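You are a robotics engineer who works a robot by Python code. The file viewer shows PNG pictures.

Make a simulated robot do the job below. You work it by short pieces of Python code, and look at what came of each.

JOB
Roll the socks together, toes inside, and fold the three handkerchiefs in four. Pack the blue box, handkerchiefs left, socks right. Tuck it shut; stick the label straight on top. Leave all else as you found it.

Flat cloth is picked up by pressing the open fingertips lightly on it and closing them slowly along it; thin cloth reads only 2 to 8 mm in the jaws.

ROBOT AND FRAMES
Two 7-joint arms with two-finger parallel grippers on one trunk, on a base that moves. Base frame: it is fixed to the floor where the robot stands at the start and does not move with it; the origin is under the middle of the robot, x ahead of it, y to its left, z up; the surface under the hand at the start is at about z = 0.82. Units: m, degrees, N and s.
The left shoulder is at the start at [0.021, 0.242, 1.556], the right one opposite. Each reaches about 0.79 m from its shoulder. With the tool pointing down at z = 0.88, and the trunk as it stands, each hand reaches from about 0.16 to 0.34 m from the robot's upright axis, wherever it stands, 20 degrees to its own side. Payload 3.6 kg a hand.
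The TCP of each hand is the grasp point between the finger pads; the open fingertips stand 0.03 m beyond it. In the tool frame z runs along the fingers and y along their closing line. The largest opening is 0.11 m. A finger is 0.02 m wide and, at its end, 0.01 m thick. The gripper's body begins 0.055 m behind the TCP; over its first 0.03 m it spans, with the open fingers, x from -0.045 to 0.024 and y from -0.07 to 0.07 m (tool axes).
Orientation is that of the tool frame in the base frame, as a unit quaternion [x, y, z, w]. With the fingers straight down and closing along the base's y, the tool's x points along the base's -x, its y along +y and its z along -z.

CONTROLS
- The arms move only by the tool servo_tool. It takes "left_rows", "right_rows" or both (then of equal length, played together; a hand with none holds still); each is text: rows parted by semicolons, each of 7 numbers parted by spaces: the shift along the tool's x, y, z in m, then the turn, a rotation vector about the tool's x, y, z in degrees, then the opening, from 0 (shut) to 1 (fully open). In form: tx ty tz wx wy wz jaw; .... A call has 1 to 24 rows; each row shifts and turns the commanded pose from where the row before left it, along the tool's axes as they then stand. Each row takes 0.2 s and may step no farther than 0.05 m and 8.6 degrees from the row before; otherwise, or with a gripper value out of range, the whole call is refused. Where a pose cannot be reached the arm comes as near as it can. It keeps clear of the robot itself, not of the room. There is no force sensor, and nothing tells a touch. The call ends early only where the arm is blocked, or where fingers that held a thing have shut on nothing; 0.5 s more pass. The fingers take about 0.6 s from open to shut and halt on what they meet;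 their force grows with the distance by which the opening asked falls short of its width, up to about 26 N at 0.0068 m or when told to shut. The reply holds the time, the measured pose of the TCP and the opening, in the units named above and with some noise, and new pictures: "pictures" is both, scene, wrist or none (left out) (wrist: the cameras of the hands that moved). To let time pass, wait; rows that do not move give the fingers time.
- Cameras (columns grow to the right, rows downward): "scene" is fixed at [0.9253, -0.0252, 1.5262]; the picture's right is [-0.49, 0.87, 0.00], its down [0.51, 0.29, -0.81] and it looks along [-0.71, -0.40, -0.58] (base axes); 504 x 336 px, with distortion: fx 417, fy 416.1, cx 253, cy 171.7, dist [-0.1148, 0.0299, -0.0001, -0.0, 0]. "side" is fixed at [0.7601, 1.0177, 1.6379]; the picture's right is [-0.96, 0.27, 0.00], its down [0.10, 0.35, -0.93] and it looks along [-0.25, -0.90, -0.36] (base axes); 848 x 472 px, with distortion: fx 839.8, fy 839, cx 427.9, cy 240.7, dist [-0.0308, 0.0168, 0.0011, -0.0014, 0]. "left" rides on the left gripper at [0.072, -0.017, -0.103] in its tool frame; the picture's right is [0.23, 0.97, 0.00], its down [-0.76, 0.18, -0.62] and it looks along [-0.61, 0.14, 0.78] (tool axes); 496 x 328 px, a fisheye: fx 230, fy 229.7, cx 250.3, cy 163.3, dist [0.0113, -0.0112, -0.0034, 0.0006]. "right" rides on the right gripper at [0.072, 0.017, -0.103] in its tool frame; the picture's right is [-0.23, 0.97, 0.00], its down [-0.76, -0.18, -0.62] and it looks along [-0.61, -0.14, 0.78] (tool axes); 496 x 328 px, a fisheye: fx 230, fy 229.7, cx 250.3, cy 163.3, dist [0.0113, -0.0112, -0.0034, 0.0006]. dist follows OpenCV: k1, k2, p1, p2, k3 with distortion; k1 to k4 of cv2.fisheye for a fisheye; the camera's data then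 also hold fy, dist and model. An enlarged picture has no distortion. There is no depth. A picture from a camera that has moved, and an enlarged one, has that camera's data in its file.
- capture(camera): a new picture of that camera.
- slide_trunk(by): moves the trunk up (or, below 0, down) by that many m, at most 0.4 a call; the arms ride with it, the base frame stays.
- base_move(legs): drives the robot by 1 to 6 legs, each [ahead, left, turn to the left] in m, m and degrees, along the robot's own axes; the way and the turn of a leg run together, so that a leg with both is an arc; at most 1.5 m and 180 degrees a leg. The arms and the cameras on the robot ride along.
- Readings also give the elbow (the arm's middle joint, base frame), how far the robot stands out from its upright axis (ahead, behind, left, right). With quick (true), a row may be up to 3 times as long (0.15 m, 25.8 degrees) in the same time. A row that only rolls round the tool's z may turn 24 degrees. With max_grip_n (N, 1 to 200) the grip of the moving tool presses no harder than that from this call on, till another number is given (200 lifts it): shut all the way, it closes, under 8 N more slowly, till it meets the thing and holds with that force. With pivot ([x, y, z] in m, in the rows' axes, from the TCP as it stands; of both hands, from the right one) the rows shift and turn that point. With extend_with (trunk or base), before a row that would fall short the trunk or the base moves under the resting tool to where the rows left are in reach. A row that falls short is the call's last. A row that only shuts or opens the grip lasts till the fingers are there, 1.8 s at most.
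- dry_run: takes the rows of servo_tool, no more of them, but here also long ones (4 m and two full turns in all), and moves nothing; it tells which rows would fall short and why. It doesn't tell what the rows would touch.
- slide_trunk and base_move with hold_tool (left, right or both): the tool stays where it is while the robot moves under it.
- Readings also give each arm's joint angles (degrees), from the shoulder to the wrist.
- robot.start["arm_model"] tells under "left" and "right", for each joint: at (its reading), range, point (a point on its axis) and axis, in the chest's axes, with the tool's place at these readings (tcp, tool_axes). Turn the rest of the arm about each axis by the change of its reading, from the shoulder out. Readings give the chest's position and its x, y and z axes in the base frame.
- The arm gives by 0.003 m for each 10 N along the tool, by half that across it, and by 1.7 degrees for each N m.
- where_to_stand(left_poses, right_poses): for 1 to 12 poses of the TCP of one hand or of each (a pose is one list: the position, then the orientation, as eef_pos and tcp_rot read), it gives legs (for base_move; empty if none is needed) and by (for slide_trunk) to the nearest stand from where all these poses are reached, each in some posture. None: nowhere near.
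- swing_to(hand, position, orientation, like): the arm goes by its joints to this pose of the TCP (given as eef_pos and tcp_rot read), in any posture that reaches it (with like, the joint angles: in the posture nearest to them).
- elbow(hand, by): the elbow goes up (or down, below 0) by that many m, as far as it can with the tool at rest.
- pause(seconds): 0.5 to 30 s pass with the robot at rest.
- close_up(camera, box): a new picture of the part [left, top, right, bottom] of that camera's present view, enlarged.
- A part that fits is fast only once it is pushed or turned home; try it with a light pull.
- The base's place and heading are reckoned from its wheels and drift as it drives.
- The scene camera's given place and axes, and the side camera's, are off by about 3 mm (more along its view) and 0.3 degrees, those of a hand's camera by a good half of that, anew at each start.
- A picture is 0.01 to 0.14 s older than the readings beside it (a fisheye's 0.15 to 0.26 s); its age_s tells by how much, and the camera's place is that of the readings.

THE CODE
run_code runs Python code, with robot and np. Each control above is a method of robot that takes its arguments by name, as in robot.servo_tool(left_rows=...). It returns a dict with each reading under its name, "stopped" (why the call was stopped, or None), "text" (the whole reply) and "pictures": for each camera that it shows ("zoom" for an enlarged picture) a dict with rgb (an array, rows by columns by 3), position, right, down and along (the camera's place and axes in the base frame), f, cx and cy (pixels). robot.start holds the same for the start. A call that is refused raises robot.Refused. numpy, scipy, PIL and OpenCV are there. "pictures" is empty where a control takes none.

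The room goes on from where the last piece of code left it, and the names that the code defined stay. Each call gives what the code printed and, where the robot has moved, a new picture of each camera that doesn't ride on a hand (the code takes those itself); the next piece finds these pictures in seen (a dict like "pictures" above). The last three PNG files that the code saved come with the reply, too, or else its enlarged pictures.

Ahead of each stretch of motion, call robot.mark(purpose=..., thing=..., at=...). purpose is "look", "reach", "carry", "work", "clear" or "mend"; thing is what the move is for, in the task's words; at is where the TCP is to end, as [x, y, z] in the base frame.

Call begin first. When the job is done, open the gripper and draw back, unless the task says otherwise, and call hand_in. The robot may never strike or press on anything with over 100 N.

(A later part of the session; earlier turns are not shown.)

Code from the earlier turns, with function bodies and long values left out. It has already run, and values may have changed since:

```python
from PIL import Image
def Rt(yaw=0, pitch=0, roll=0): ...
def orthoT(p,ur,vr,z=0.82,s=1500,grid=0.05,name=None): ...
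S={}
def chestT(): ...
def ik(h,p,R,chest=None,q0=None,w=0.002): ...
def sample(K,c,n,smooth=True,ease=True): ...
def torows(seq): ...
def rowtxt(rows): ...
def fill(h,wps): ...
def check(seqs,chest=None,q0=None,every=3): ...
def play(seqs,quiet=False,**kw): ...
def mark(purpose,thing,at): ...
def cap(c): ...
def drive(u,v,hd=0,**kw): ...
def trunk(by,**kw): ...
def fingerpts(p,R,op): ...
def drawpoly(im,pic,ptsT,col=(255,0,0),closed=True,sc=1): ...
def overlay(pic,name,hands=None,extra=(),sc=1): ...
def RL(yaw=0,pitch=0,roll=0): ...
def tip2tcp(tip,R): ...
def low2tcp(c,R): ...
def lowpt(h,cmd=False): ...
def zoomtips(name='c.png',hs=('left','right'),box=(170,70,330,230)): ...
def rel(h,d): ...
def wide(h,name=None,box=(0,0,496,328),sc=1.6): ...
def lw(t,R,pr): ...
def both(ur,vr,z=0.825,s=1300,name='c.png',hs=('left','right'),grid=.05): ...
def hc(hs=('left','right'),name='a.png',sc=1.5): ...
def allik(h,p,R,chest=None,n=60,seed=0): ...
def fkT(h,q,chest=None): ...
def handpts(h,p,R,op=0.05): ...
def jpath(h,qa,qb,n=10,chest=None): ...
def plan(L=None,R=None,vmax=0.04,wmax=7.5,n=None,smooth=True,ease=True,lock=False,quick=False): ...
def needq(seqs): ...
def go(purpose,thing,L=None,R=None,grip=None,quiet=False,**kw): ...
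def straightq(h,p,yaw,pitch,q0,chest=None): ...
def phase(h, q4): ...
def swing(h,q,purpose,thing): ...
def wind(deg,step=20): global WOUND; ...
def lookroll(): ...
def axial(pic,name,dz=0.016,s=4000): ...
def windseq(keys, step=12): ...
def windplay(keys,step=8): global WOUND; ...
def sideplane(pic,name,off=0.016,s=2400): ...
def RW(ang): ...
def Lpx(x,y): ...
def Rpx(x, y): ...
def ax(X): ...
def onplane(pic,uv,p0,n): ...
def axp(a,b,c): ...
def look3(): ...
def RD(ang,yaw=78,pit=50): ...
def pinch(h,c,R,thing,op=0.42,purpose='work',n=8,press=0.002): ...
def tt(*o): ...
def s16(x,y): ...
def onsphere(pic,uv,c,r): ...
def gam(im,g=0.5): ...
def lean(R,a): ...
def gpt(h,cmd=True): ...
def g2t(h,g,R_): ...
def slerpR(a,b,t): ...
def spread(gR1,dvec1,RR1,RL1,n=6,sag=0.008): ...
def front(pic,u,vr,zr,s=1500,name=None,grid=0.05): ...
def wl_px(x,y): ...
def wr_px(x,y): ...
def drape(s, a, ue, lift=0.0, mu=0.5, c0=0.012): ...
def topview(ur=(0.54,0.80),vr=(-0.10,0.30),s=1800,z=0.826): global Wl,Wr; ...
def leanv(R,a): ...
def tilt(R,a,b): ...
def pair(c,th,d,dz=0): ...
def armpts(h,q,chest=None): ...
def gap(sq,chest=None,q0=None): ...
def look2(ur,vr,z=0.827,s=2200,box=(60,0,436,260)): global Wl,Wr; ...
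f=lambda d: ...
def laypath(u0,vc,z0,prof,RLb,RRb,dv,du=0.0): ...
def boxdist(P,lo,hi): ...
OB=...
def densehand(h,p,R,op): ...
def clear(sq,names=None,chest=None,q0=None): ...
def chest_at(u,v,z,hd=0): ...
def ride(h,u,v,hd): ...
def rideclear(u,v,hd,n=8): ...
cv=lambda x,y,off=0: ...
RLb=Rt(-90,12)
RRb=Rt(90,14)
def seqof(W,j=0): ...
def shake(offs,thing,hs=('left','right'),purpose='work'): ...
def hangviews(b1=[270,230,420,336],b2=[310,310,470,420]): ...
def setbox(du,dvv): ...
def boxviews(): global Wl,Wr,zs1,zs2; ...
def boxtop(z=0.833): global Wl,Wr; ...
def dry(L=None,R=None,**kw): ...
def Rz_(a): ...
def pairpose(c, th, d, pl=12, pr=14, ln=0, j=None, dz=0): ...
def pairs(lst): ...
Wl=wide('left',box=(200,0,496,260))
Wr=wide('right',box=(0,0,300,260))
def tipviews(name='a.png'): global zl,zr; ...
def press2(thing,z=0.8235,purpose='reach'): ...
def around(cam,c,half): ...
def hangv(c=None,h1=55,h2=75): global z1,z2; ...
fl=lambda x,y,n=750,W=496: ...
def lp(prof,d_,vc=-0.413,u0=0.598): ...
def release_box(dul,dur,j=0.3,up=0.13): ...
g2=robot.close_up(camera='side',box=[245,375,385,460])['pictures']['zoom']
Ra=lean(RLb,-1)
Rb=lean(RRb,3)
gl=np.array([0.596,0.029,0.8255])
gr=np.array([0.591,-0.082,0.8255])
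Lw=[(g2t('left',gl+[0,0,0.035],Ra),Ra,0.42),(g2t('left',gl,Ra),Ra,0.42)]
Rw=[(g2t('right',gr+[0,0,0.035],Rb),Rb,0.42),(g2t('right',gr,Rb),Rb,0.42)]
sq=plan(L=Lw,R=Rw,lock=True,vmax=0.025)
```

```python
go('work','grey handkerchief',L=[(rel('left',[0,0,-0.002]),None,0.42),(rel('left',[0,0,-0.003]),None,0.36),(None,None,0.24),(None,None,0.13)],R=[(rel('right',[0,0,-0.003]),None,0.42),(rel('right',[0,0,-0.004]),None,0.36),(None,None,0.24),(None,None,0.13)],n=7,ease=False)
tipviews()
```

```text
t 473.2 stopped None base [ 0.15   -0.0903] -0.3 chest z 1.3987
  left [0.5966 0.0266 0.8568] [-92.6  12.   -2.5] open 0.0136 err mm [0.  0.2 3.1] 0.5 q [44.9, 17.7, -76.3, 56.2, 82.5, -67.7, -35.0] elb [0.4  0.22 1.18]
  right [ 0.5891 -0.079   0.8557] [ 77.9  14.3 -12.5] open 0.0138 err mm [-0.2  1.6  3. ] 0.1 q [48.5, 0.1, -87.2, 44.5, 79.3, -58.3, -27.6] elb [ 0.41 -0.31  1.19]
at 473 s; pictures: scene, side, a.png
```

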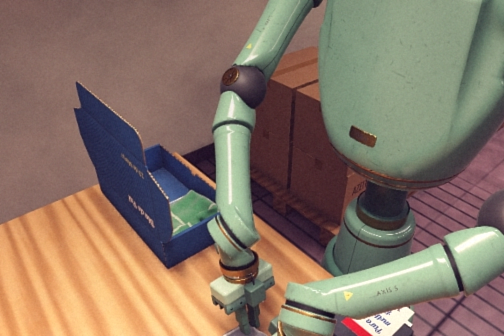

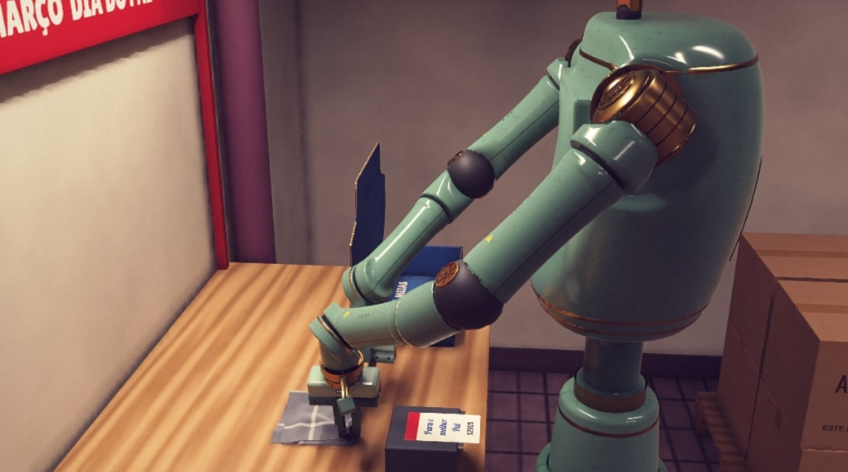

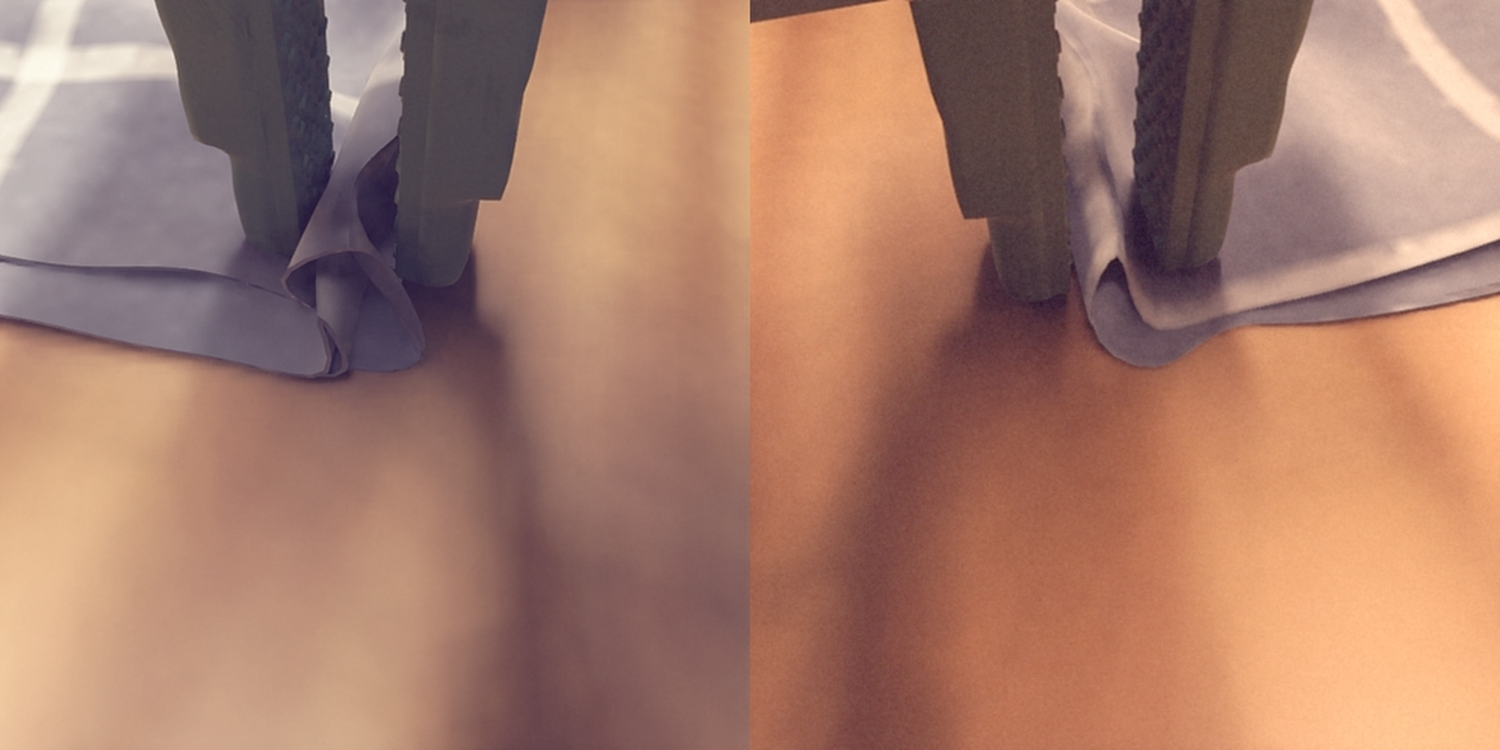

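```python
go('work','grey handkerchief',L=[(None,None,0.0)],R=[(None,None,0.0)],n=1,ease=False)
d_=0.112
Lw,Rw=pairs([([0.595,-0.0265,0.84],-2.5,0.111,dict(j=0,ln=0)),([0.608,-0.03,0.91],-2,0.111,dict(j=0,ln=2)),([0.60,-0.05,0.99],-1,d_,dict(j=0,ln=4)),([0.555,-0.12,1.06],0,d_,dict(j=0,ln=7)),([0.525,-0.21,1.075],0,d_,dict(j=0,ln=10))])
sq=plan(L=Lw,R=Rw,lock=True,vmax=0.026);gap(sq);clear(sq)
go('carry','grey handkerchief',L=Lw,R=Rw,lock=True,vmax=0.026)
hangv();rideclear(0.137,-0.27,0)
```

```text
t 478.4 stopped None base [ 0.15   -0.0903] -0.3 chest z 1.3987
  left [0.596  0.0263 0.8569] [-94.4  12.4  -4.4] open 0.0053 err mm [-0.5 -0.1  3.2] 0.4 q [44.9, 17.6, -76.0, 56.0, 83.1, -67.8, -35.5] elb [0.4  0.22 1.18]
  right [ 0.5889 -0.0782  0.856 ] [ 77.7  14.4 -12.7] open 0.0036 err mm [-0.5  2.3  3.3] 0.2 q [48.5, 0.0, -87.1, 44.4, 79.4, -58.3, -27.8] elb [ 0.41 -0.3   1.19]
gaps arm-arm, arm-hand, hand-hand [0.065 0.066 0.042] [2 0 2]
left {'disp': (0.006, 0, 'hand')}
right {'wing': (0.044, 5, 'hand'), 'lid': (0.048, 16, 'hand')}
t 482.1 stopped None base [ 0.15   -0.0903] -0.3 chest z 1.3985
  left [ 0.5189 -0.1559  1.1056] [-50.3  15.7  40.6] open 0.0028 err mm [-0.7  0.6 -0.1] 0.2 q [66.5, 9.4, -84.6, 102.6, 87.4, -101.5, 31.4] elb [0.46 0.17 1.27]
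  right [ 0.5188 -0.2646  1.1056] [ 55.6  17.2 -35.6] open 0.0032 err mm [-0.8 -0.1 -0.2] 0.2 q [66.7, 54.7, -84.2, 125.1, 89.1, -82.6, 3.6] elb [ 0.36 -0.57  1.32]
left {'lid': 0.06}
right {'lid': 0.047}
at 483 s; pictures: scene, side, c.png, a.png
```

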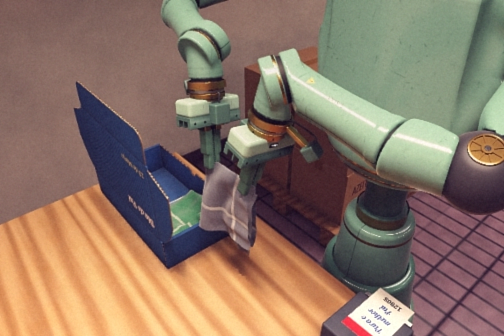

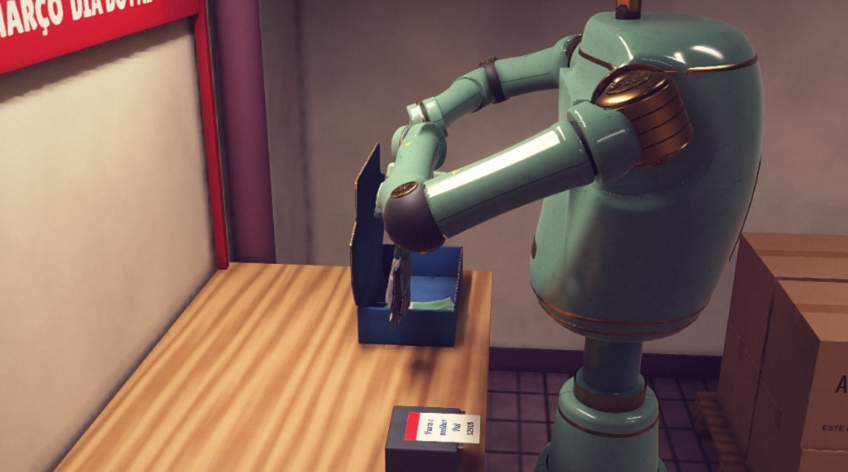

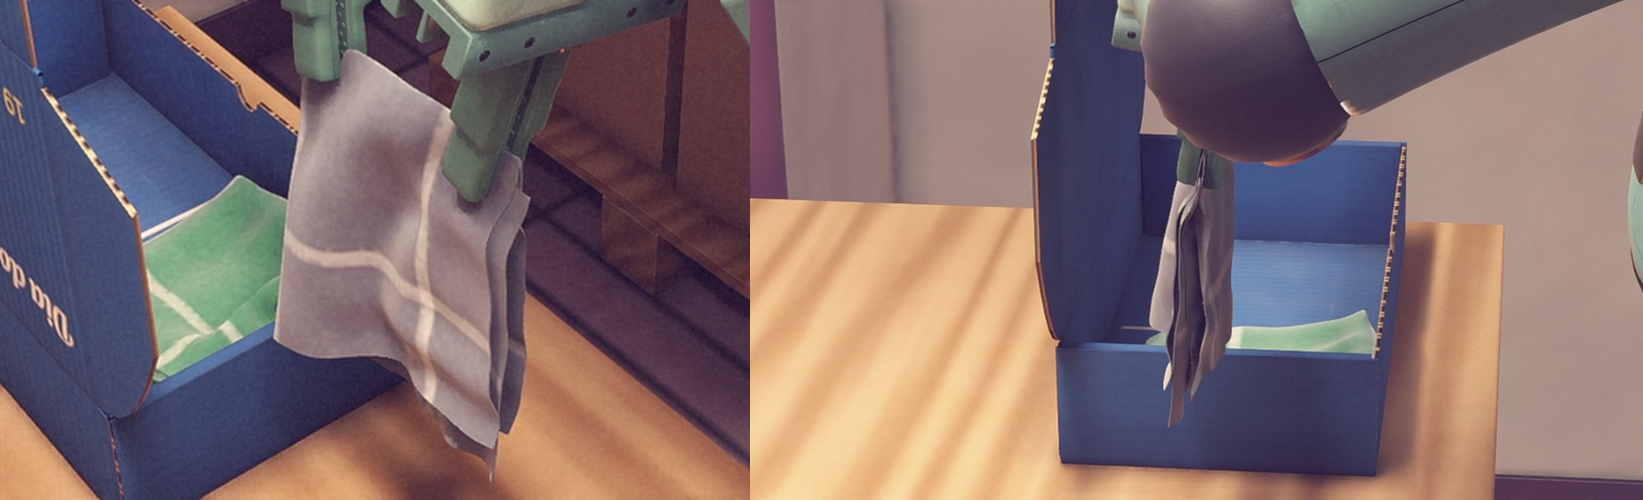

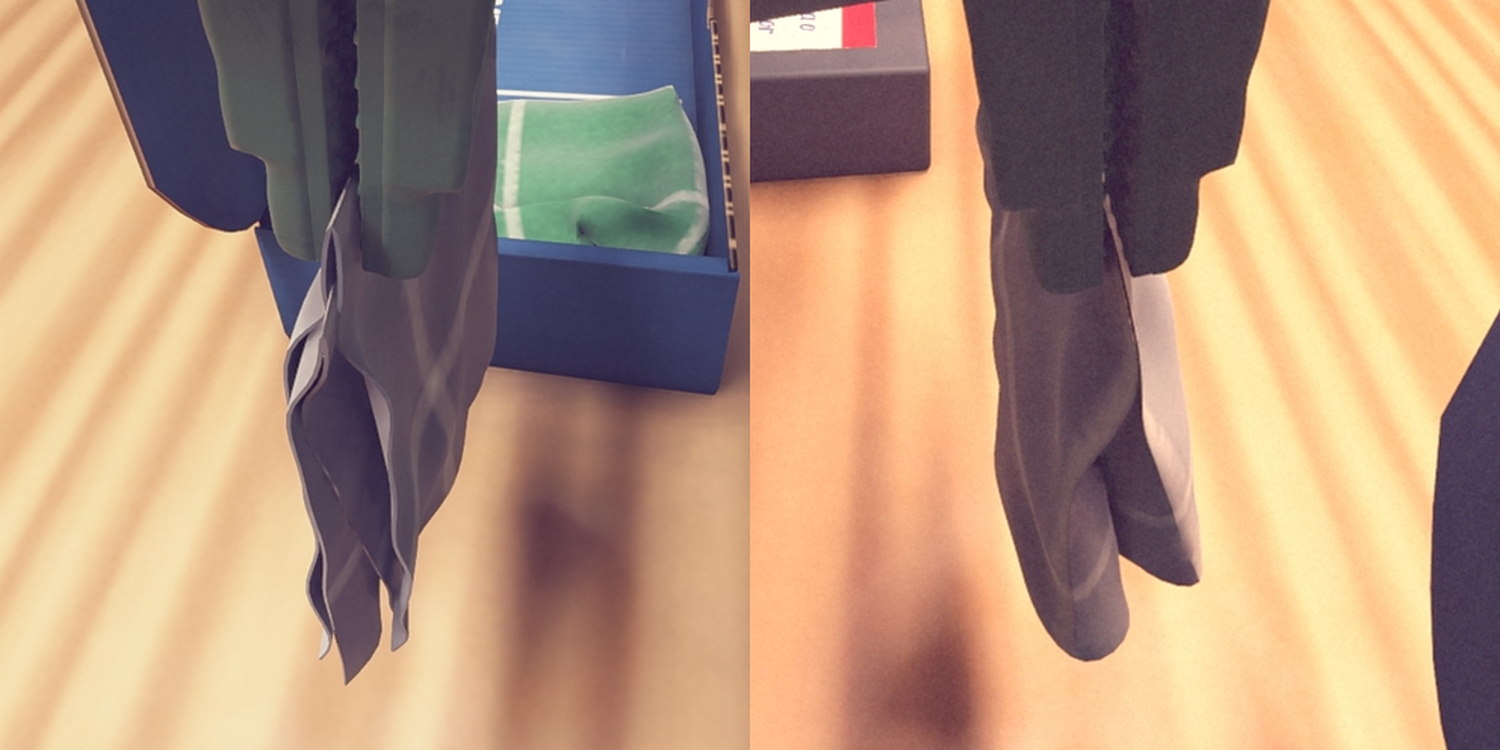

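```python
mark('carry','grey handkerchief',ride('left',0.137,-0.27,0)[0]);drive(0.137,-0.27,0)
def boxmeas():
    global Wl,Wr
    Wl=wide('left',box=(110,0,410,200));Wr=wide('right',box=(110,0,410,200))
    Image.fromarray(np.hstack([gam(orthoT(W,(0.40,0.66),(-0.56,-0.26),z=0.903,s=2500,grid=0.02),.7) for W in(Wl,Wr)])).save('a.png')
boxmeas()
```

```text
t 485.1 stopped None base [ 0.1367 -0.2703] 0.0 chest z 1.3987
  left [ 0.5057 -0.3353  1.1056] [-50.1  15.8  40.6] open 0.0028 err mm [0. 0. 0.] 0.0 q [66.5, 9.4, -84.5, 102.6, 87.4, -101.5, 31.4] elb [ 0.45 -0.01  1.27]
  right [ 0.5063 -0.4439  1.1055] [ 55.8  17.3 -35.8] open 0.0032 err mm [0. 0. 0.] 0.0 q [66.7, 54.6, -84.2, 125.0, 89.2, -82.7, 3.7] elb [ 0.35 -0.75  1.32]
at 486 s; pictures: scene, side, a.png
```

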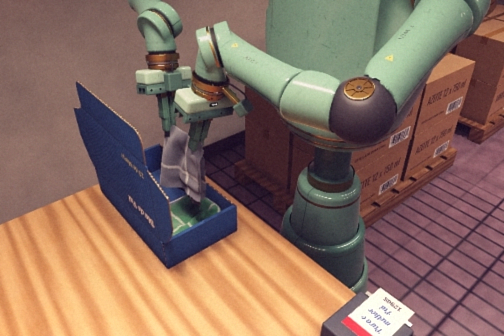

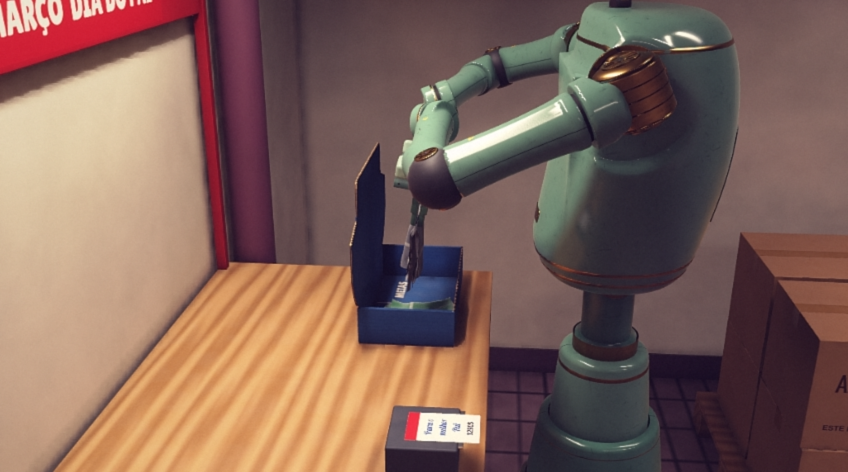

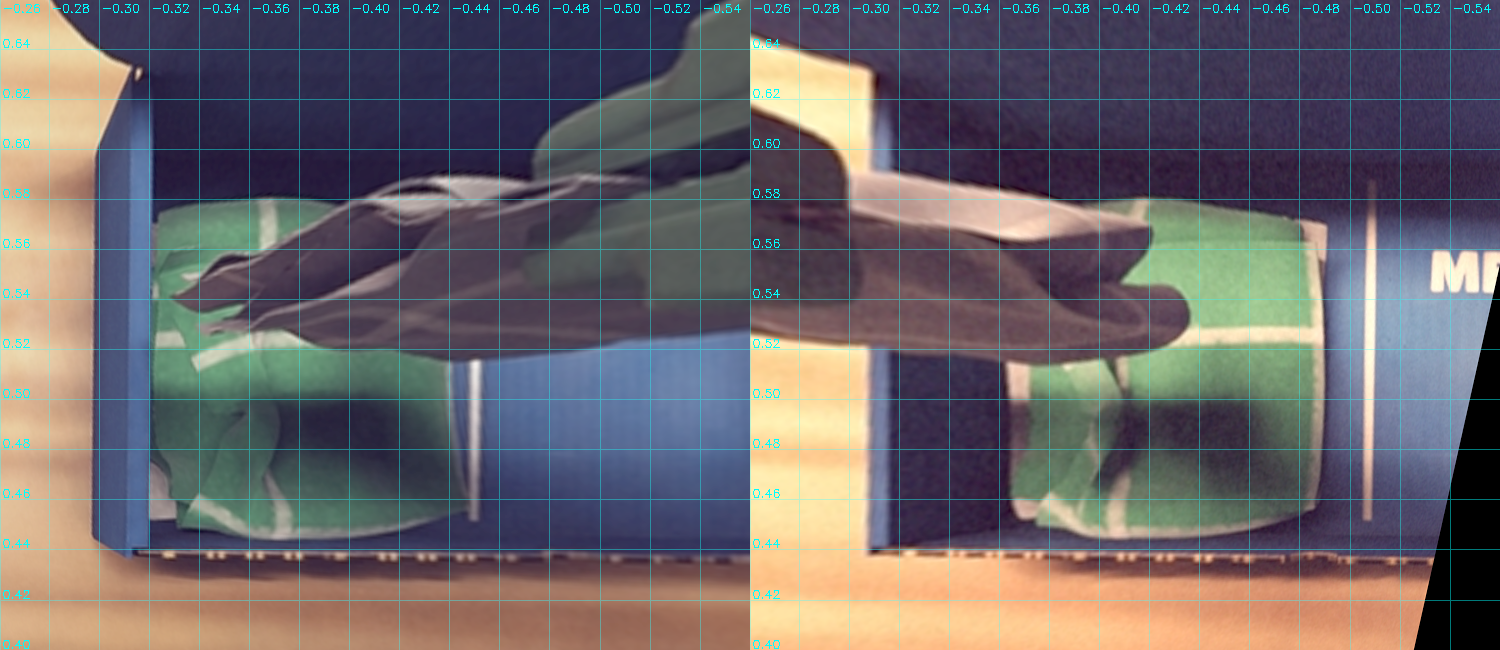

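```python
setbox(0.009,-0.014)
Lw,Rw=lp([(0.045,1.05,27),(0.004,1.01,42),(-0.002,0.974,45),(0.006,0.953,44),(0.03,0.939,39),(0.058,0.921,31),(0.082,0.90,24),(0.097,0.879,20)],d_,vc=-0.412)
sq=plan(L=Lw,R=Rw,vmax=0.018,wmax=5,lock=True);clear(sq);gap(sq);print(len(sq['left']))
go('carry','grey handkerchief',L=Lw,R=Rw,vmax=0.018,wmax=5,lock=True)
boxviews()
```

```text
left {'wing': (0.034, 10, 'hand'), 'lid': (0.019, 9, 'hand'), 'lwall': (0.026, 17, 'hand'), 'fwall': (0.032, 17, 'hand')}
right {'lid': (0.019, 9, 'hand'), 'fwall': (0.032, 17, 'hand')}
gaps arm-arm, arm-hand, hand-hand [0.066 0.068 0.043] [16  5 10]
18
t 489.6 stopped None base [ 0.1367 -0.2699] 0.0 chest z 1.3981
  left [ 0.4895 -0.3575  0.9079] [-31.9  23.   60. ] open 0.0027 err mm [-0.8  1.  -0.4] 0.3 q [48.9, 1.8, -100.4, 78.9, 47.6, -72.7, 23.8] elb [ 0.39 -0.05  1.18]
  right [ 0.491  -0.4651  0.9085] [ 35.8  24.1 -56.7] open 0.0032 err mm [0.7 1.4 0.1] 0.2 q [42.1, 49.7, -91.3, 105.4, 41.3, -51.5, -1.1] elb [ 0.31 -0.73  1.23]
at 490 s; pictures: scene, side, a.png, c.png
```

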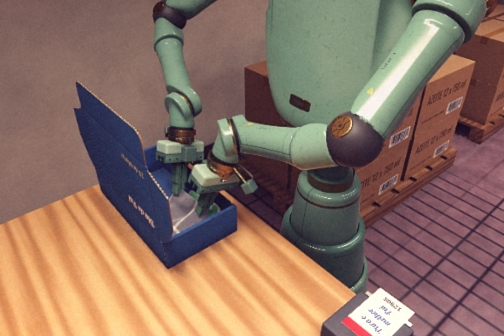

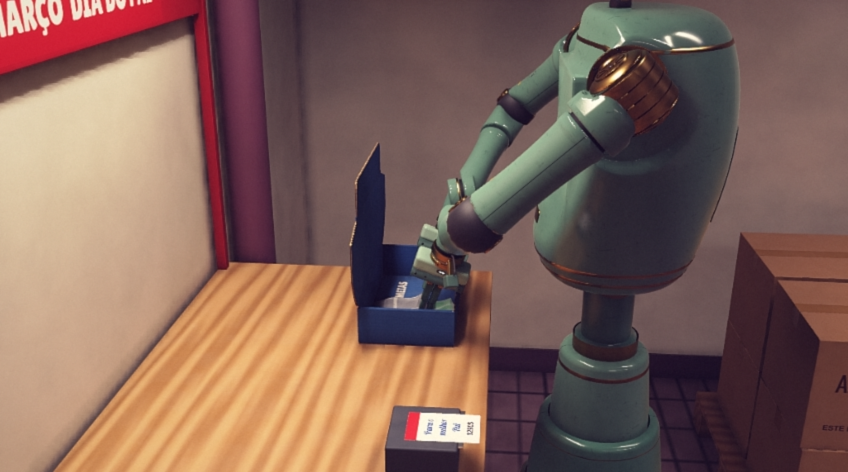

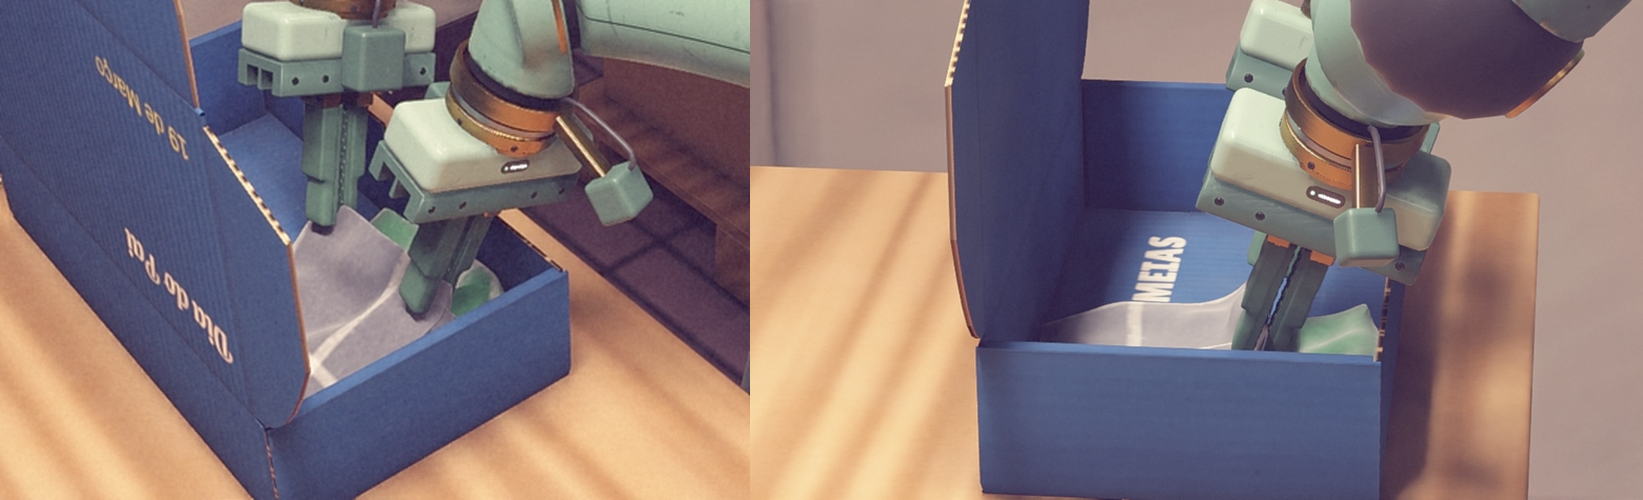

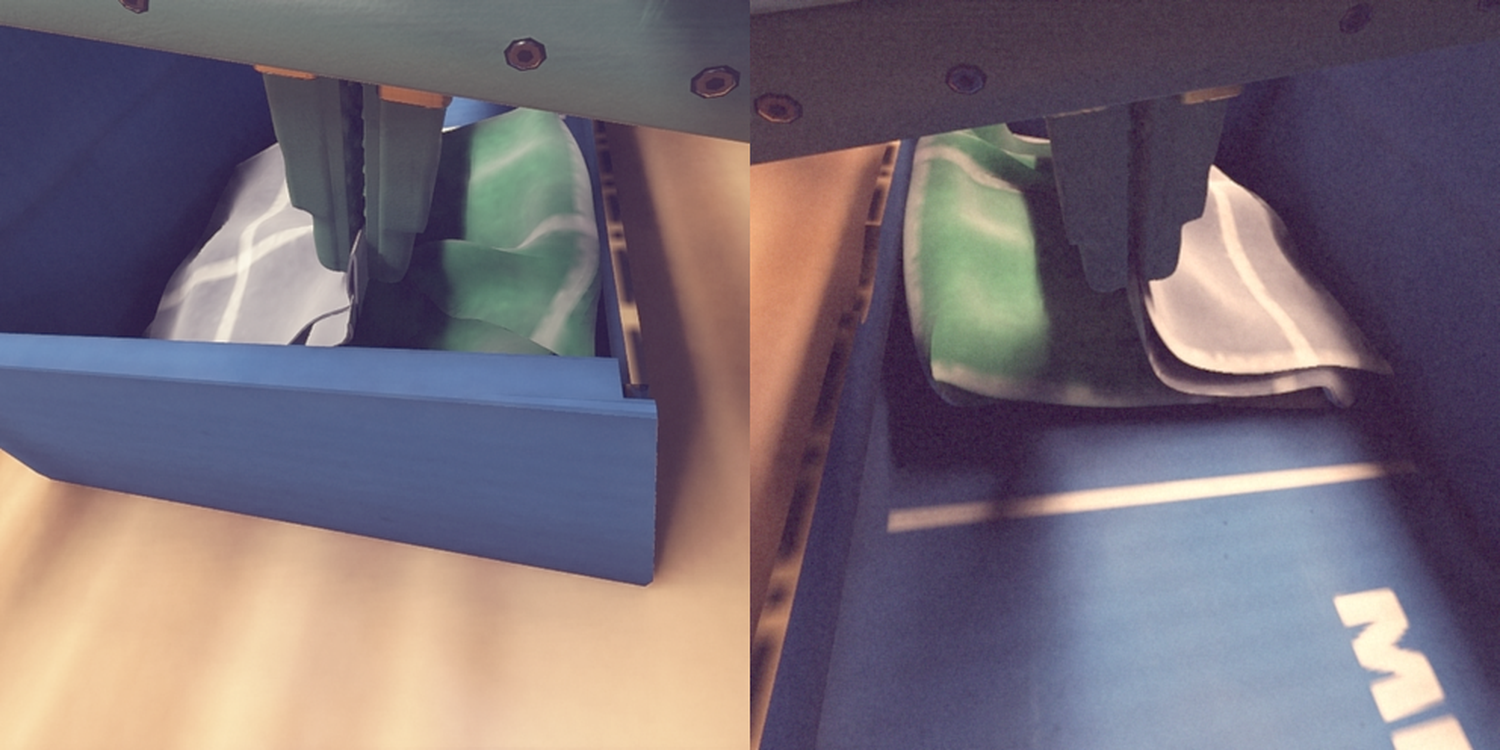

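```python
W={}
for h,Rb in(('left',RLb),('right',RRb)):
    g=gpt(h);R1=lean(Rb,19);R2_=lean(Rb,8)
    W[h]=[(g2t(h,g+[-0.006,0,0.002],R1),R1,0.4),(g2t(h,g+[-0.006,0,0.03],R1),R1,0.4),(g2t(h,g+[-0.005,0,0.095],R2_),R2_,0.4)]
clear(plan(L=W['left'],R=W['right'],lock=True))
go('clear','grey handkerchief',L=W['left'][:1],R=W['right'][:1],n=1,quiet=True)
go('clear','grey handkerchief',L=W['left'][1:],R=W['right'][1:],vmax=0.03,lock=True)
boxviews();boxtop(0.852)
```

```text
left {'lwall': (0.026, 0, 'hand'), 'fwall': (0.007, 1, 'hand')}
right {'fwall': (0.007, 1, 'hand')}
t 492.1 stopped None base [ 0.1367 -0.2699] 0.0 chest z 1.3985
  left [ 0.4911 -0.3578  1.0053] [-56.8  14.4  33.9] open 0.0443 err mm [-0.6  0.8  0.4] 0.2 q [58.8, 4.6, -92.5, 90.1, 74.9, -86.7, 23.4] elb [ 0.43 -0.03  1.23]
  right [ 0.492  -0.4662  1.0046] [ 60.   15.9 -30.9] open 0.0444 err mm [ 0.4  0.3 -0.4] 0.3 q [57.0, 54.7, -90.7, 116.3, 75.1, -68.2, -4.9] elb [ 0.33 -0.75  1.28]
at 492 s; pictures: scene, side, a.png, b.png, c.png
```

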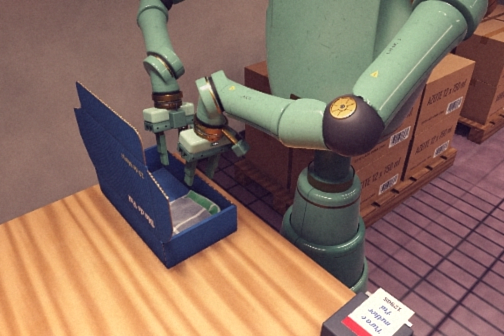

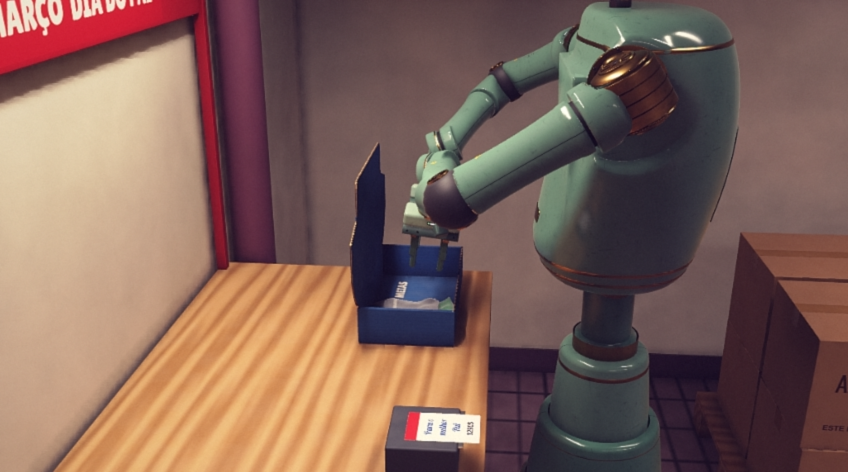

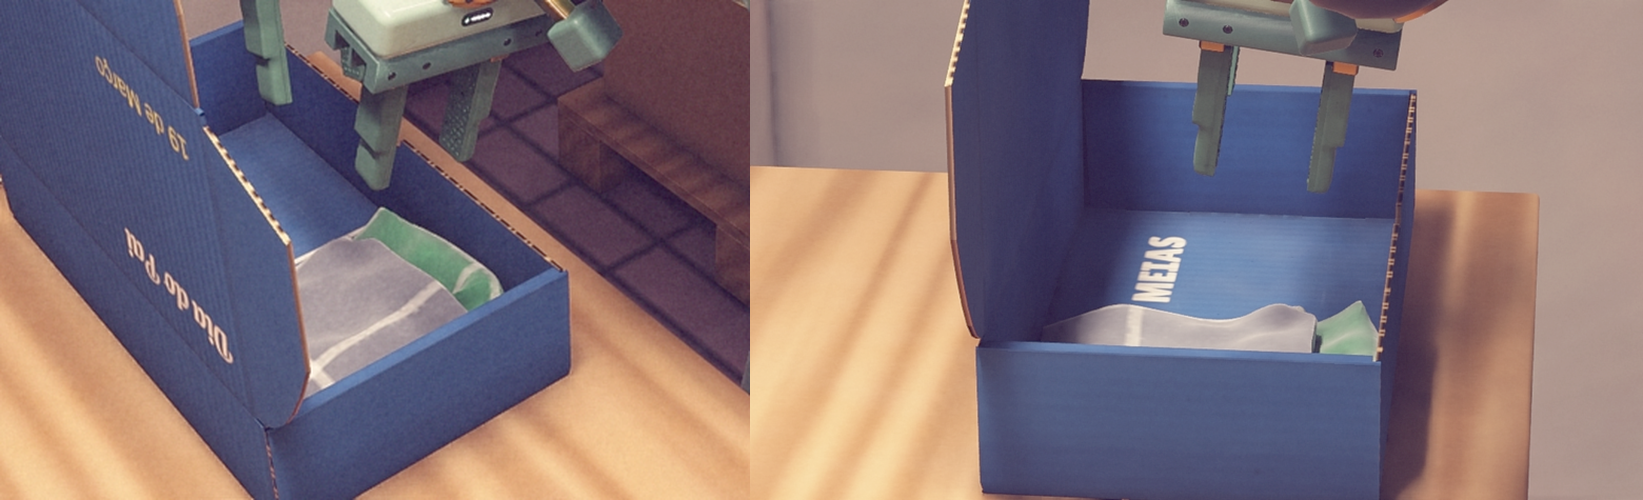

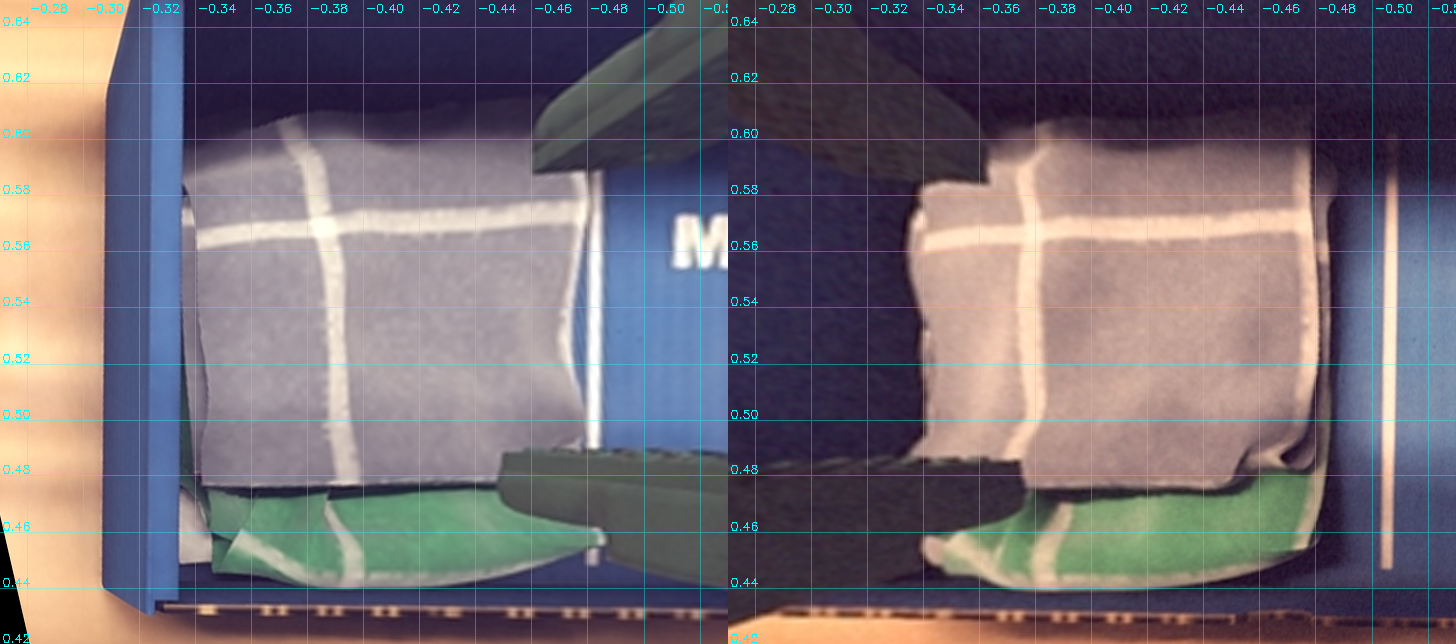

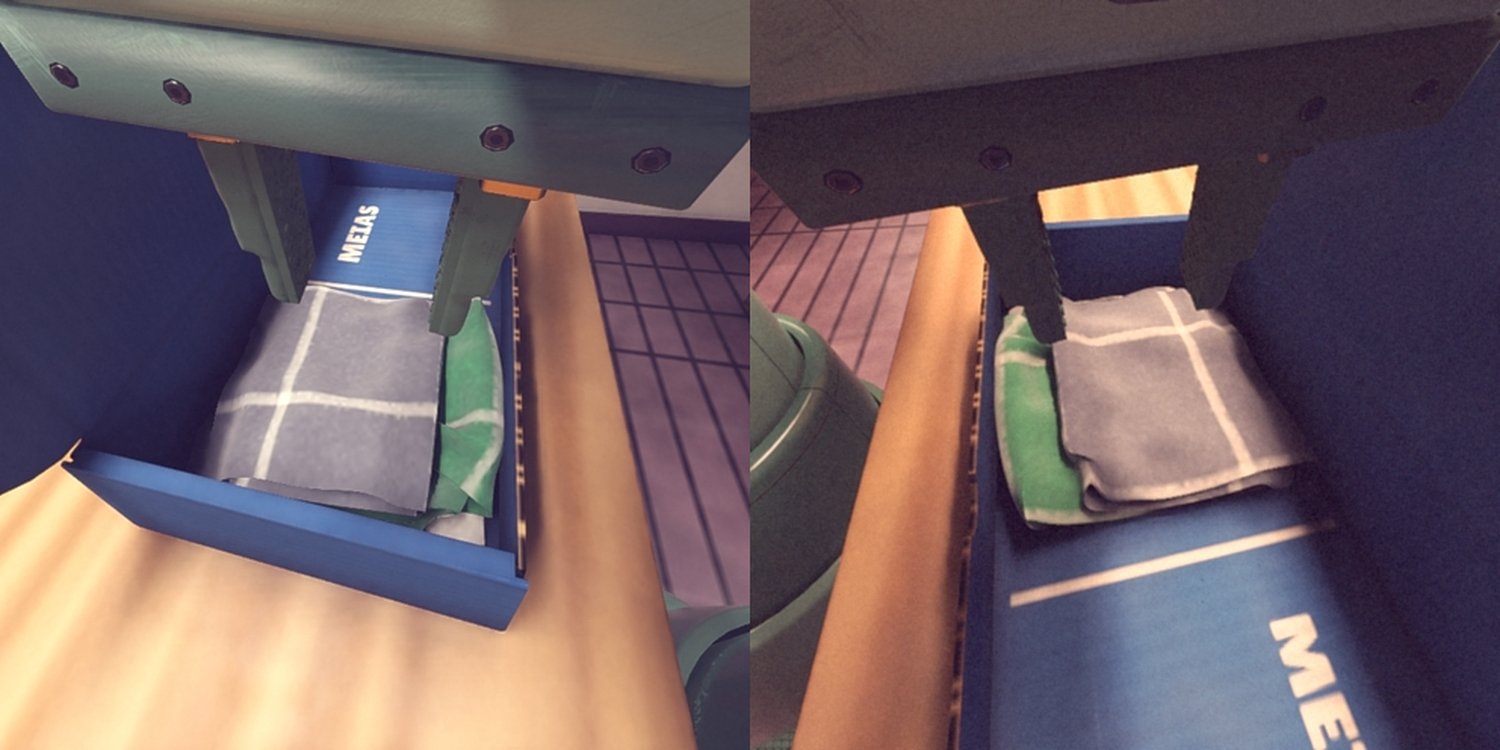

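```python
Rs_=Rt(-90,-4)
Lw=[([0.485,-0.2,1.04],Rt(-90,8),0.6),([0.47,0.1,1.02],Rt(-90,0),0.9),([0.462,0.31,0.965],Rs_,1.0),([0.462,0.32,0.86],Rs_,1.0)]
sq=dry(Lw,None,vmax=0.048);check(sq,every=4);clear(sq)
ch=chest_at(0.137,-0.49,1.40,0)
for z in(1.02,0.862):
    q,e,el=ik('left',[0.535,-0.58,z],Rs_,ch,S['left_joint angles']);print(np.round(q),e,np.round(el,2))
```

```text
every row is in reach
left 0 [ 0.492 -0.359  1.005] [ 59.   4. -93.  90.  75. -87.  23.] 0.0 [ 0.43 -0.03  1.23]
left 4 [ 0.486 -0.225  1.039] [ 64.  27. -91. 109.  89. -92.  20.] 0.0 [0.42 0.08 1.26]
left 8 [ 0.478 -0.068  1.035] [ 62.  52. -90. 118.  91. -89.   4.] 0.0001 [0.35 0.2  1.29]
left 12 [0.47  0.089 1.021] [ 58.  72. -88. 113.  91. -80. -22.] 0.0001 [0.27 0.26 1.33]
left 16 [0.463 0.267 0.991] [ 53.  80. -88.  89.  98. -65. -60.] 0.0001 [0.23 0.27 1.35]
left 20 [0.462 0.32  0.884] [ 44.  65. -89.  58. 105. -50. -83.] 0.0001 [0.27 0.24 1.28]
left 21 [0.462 0.32  0.86 ] [ 41.  60. -88.  50. 107. -48. -89.] 0.0001 [0.28 0.23 1.26]
left worst 0.0002
left {}
[  66.   -9.  -92.   64.   97. -102.   17.] 0.00010485603298652569 [ 0.44 -0.33  1.27]
[ 48. -21. -90.  24.  73. -74. -13.] 0.019814702453421065 [ 0.37 -0.39  1.21]
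at 492 s; pictures: scene, side
```

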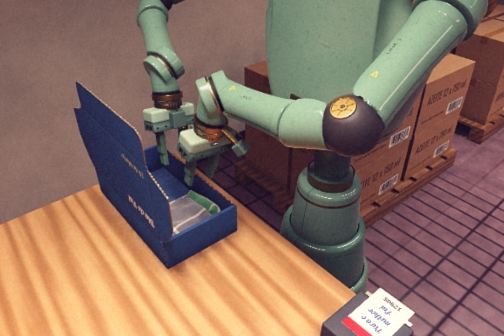

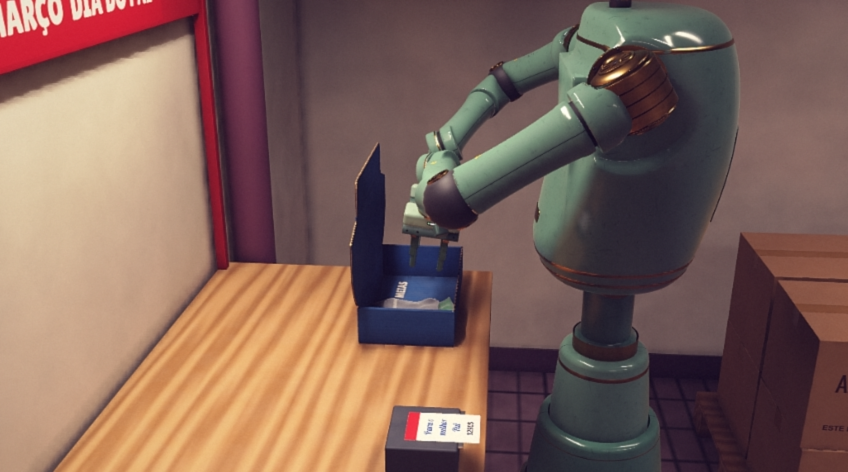

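```python
Rs_=Rt(-90,3)
Lw=[([0.485,-0.2,1.035],Rt(-90,9),0.6),([0.472,0.1,1.015],Rt(-90,4),0.9),([0.464,0.315,0.975],Rs_,1.0)]
go('reach','sock roll',L=Lw,vmax=0.048)
Wl=wide('left',box=(110,0,390,230))
A=gam(orthoT(Wl,(0.36,0.58),(0.20,0.44),z=0.852,s=3200,grid=0.02),.7)
Image.fromarray(np.hstack([A,np.array(Image.fromarray(gam(Wl['rgb'][::-1,::-1],.7)).resize((A.shape[0],A.shape[0]),Image.LANCZOS))])).save('a.png')
```

```text
t 496.4 stopped None base [ 0.1367 -0.2699] 0.0 chest z 1.3986
  left [0.4638 0.315  0.9746] [-95.5   3.   -5.5] open 0.1093 err mm [-0.2  0.  -0.4] 0.3 q [47.4, 77.2, -82.0, 71.8, 113.2, -63.7, -81.9] elb [0.24 0.27 1.33]
  right [ 0.492  -0.4658  1.0046] [ 60.   15.9 -30.9] open 0.0444 err mm [ 0.3  0.7 -0.4] 0.3 q [57.0, 54.7, -90.7, 116.3, 75.1, -68.2, -4.9] elb [ 0.33 -0.75  1.28]
at 496 s; pictures: scene, side, a.png
```

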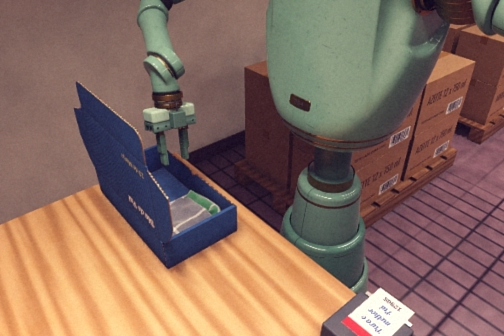

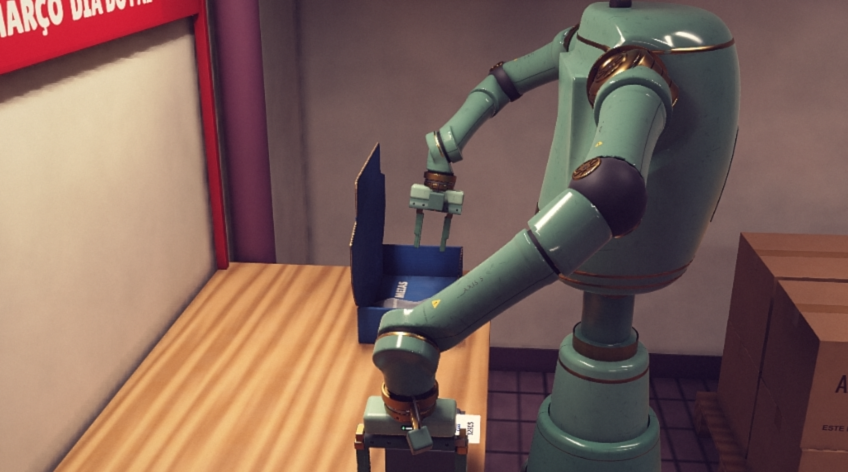

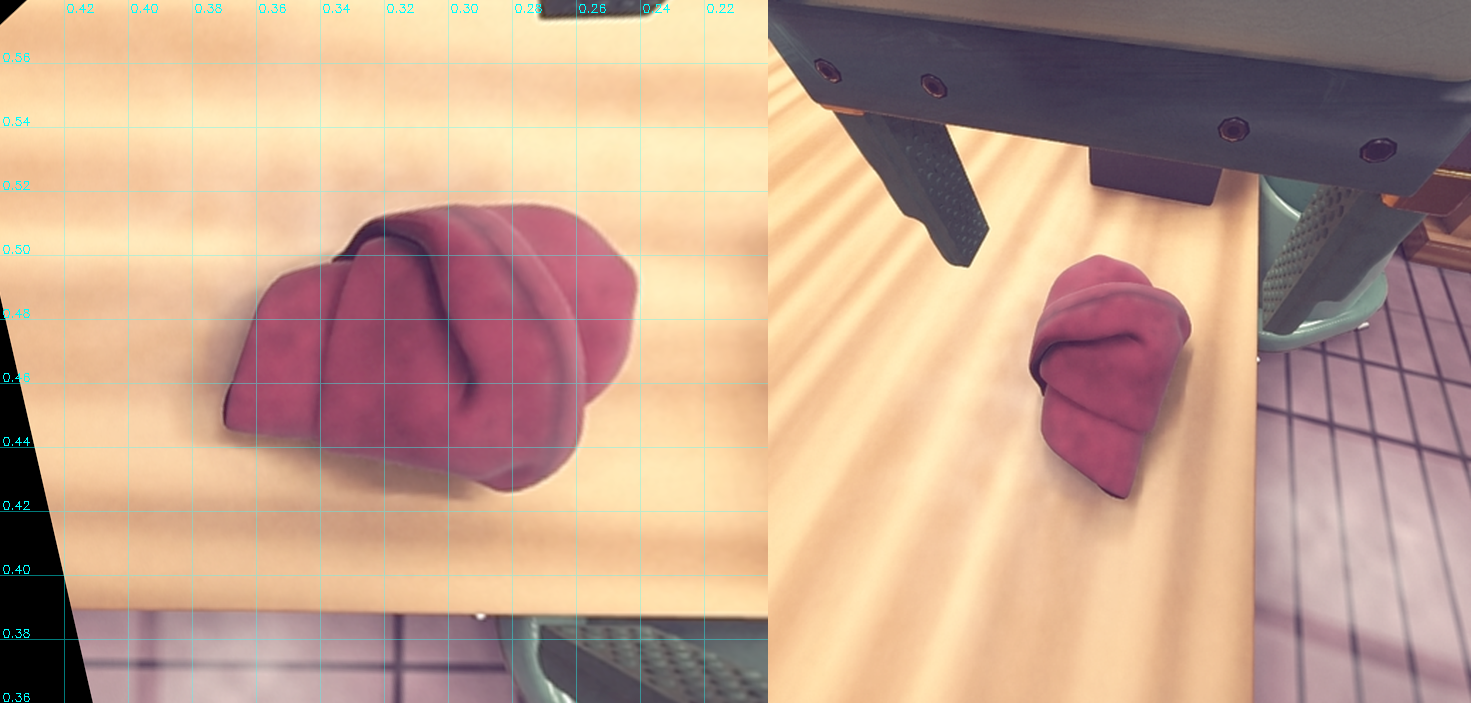

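```python
Rs_=Rt(-86,3)
go('reach','sock roll',L=[([0.472,0.308,0.92],Rs_,1.0),([0.472,0.308,0.859],Rs_,1.0)],vmax=0.03,quiet=True)
go('reach','sock roll',L=[(None,None,0.7),(None,None,0.42)],n=3,ease=False,grip=10)
zl=wide('left',box=(110,20,390,230));Image.fromarray(gam(zl['rgb'][::-1,::-1],.6)).resize((800,800),Image.LANCZOS).save('a.png')
```

```text
t 501.7 stopped None base [ 0.1367 -0.2699] 0.0 chest z 1.3979
  left [0.4711 0.3083 0.8588] [-82.5   3.    3.3] open 0.0442 err mm [-0.9  0.3 -0.2] 0.3 q [39.7, 57.4, -83.2, 43.1, 119.3, -53.5, -95.2] elb [0.29 0.22 1.25]
  right [ 0.4919 -0.4659  1.0045] [ 60.   15.9 -30.9] open 0.0444 err mm [ 0.3  0.6 -0.5] 0.3 q [57.0, 54.7, -90.7, 116.4, 75.2, -68.3, -4.8] elb [ 0.33 -0.75  1.28]
at 502 s; pictures: scene, side, a.png
```

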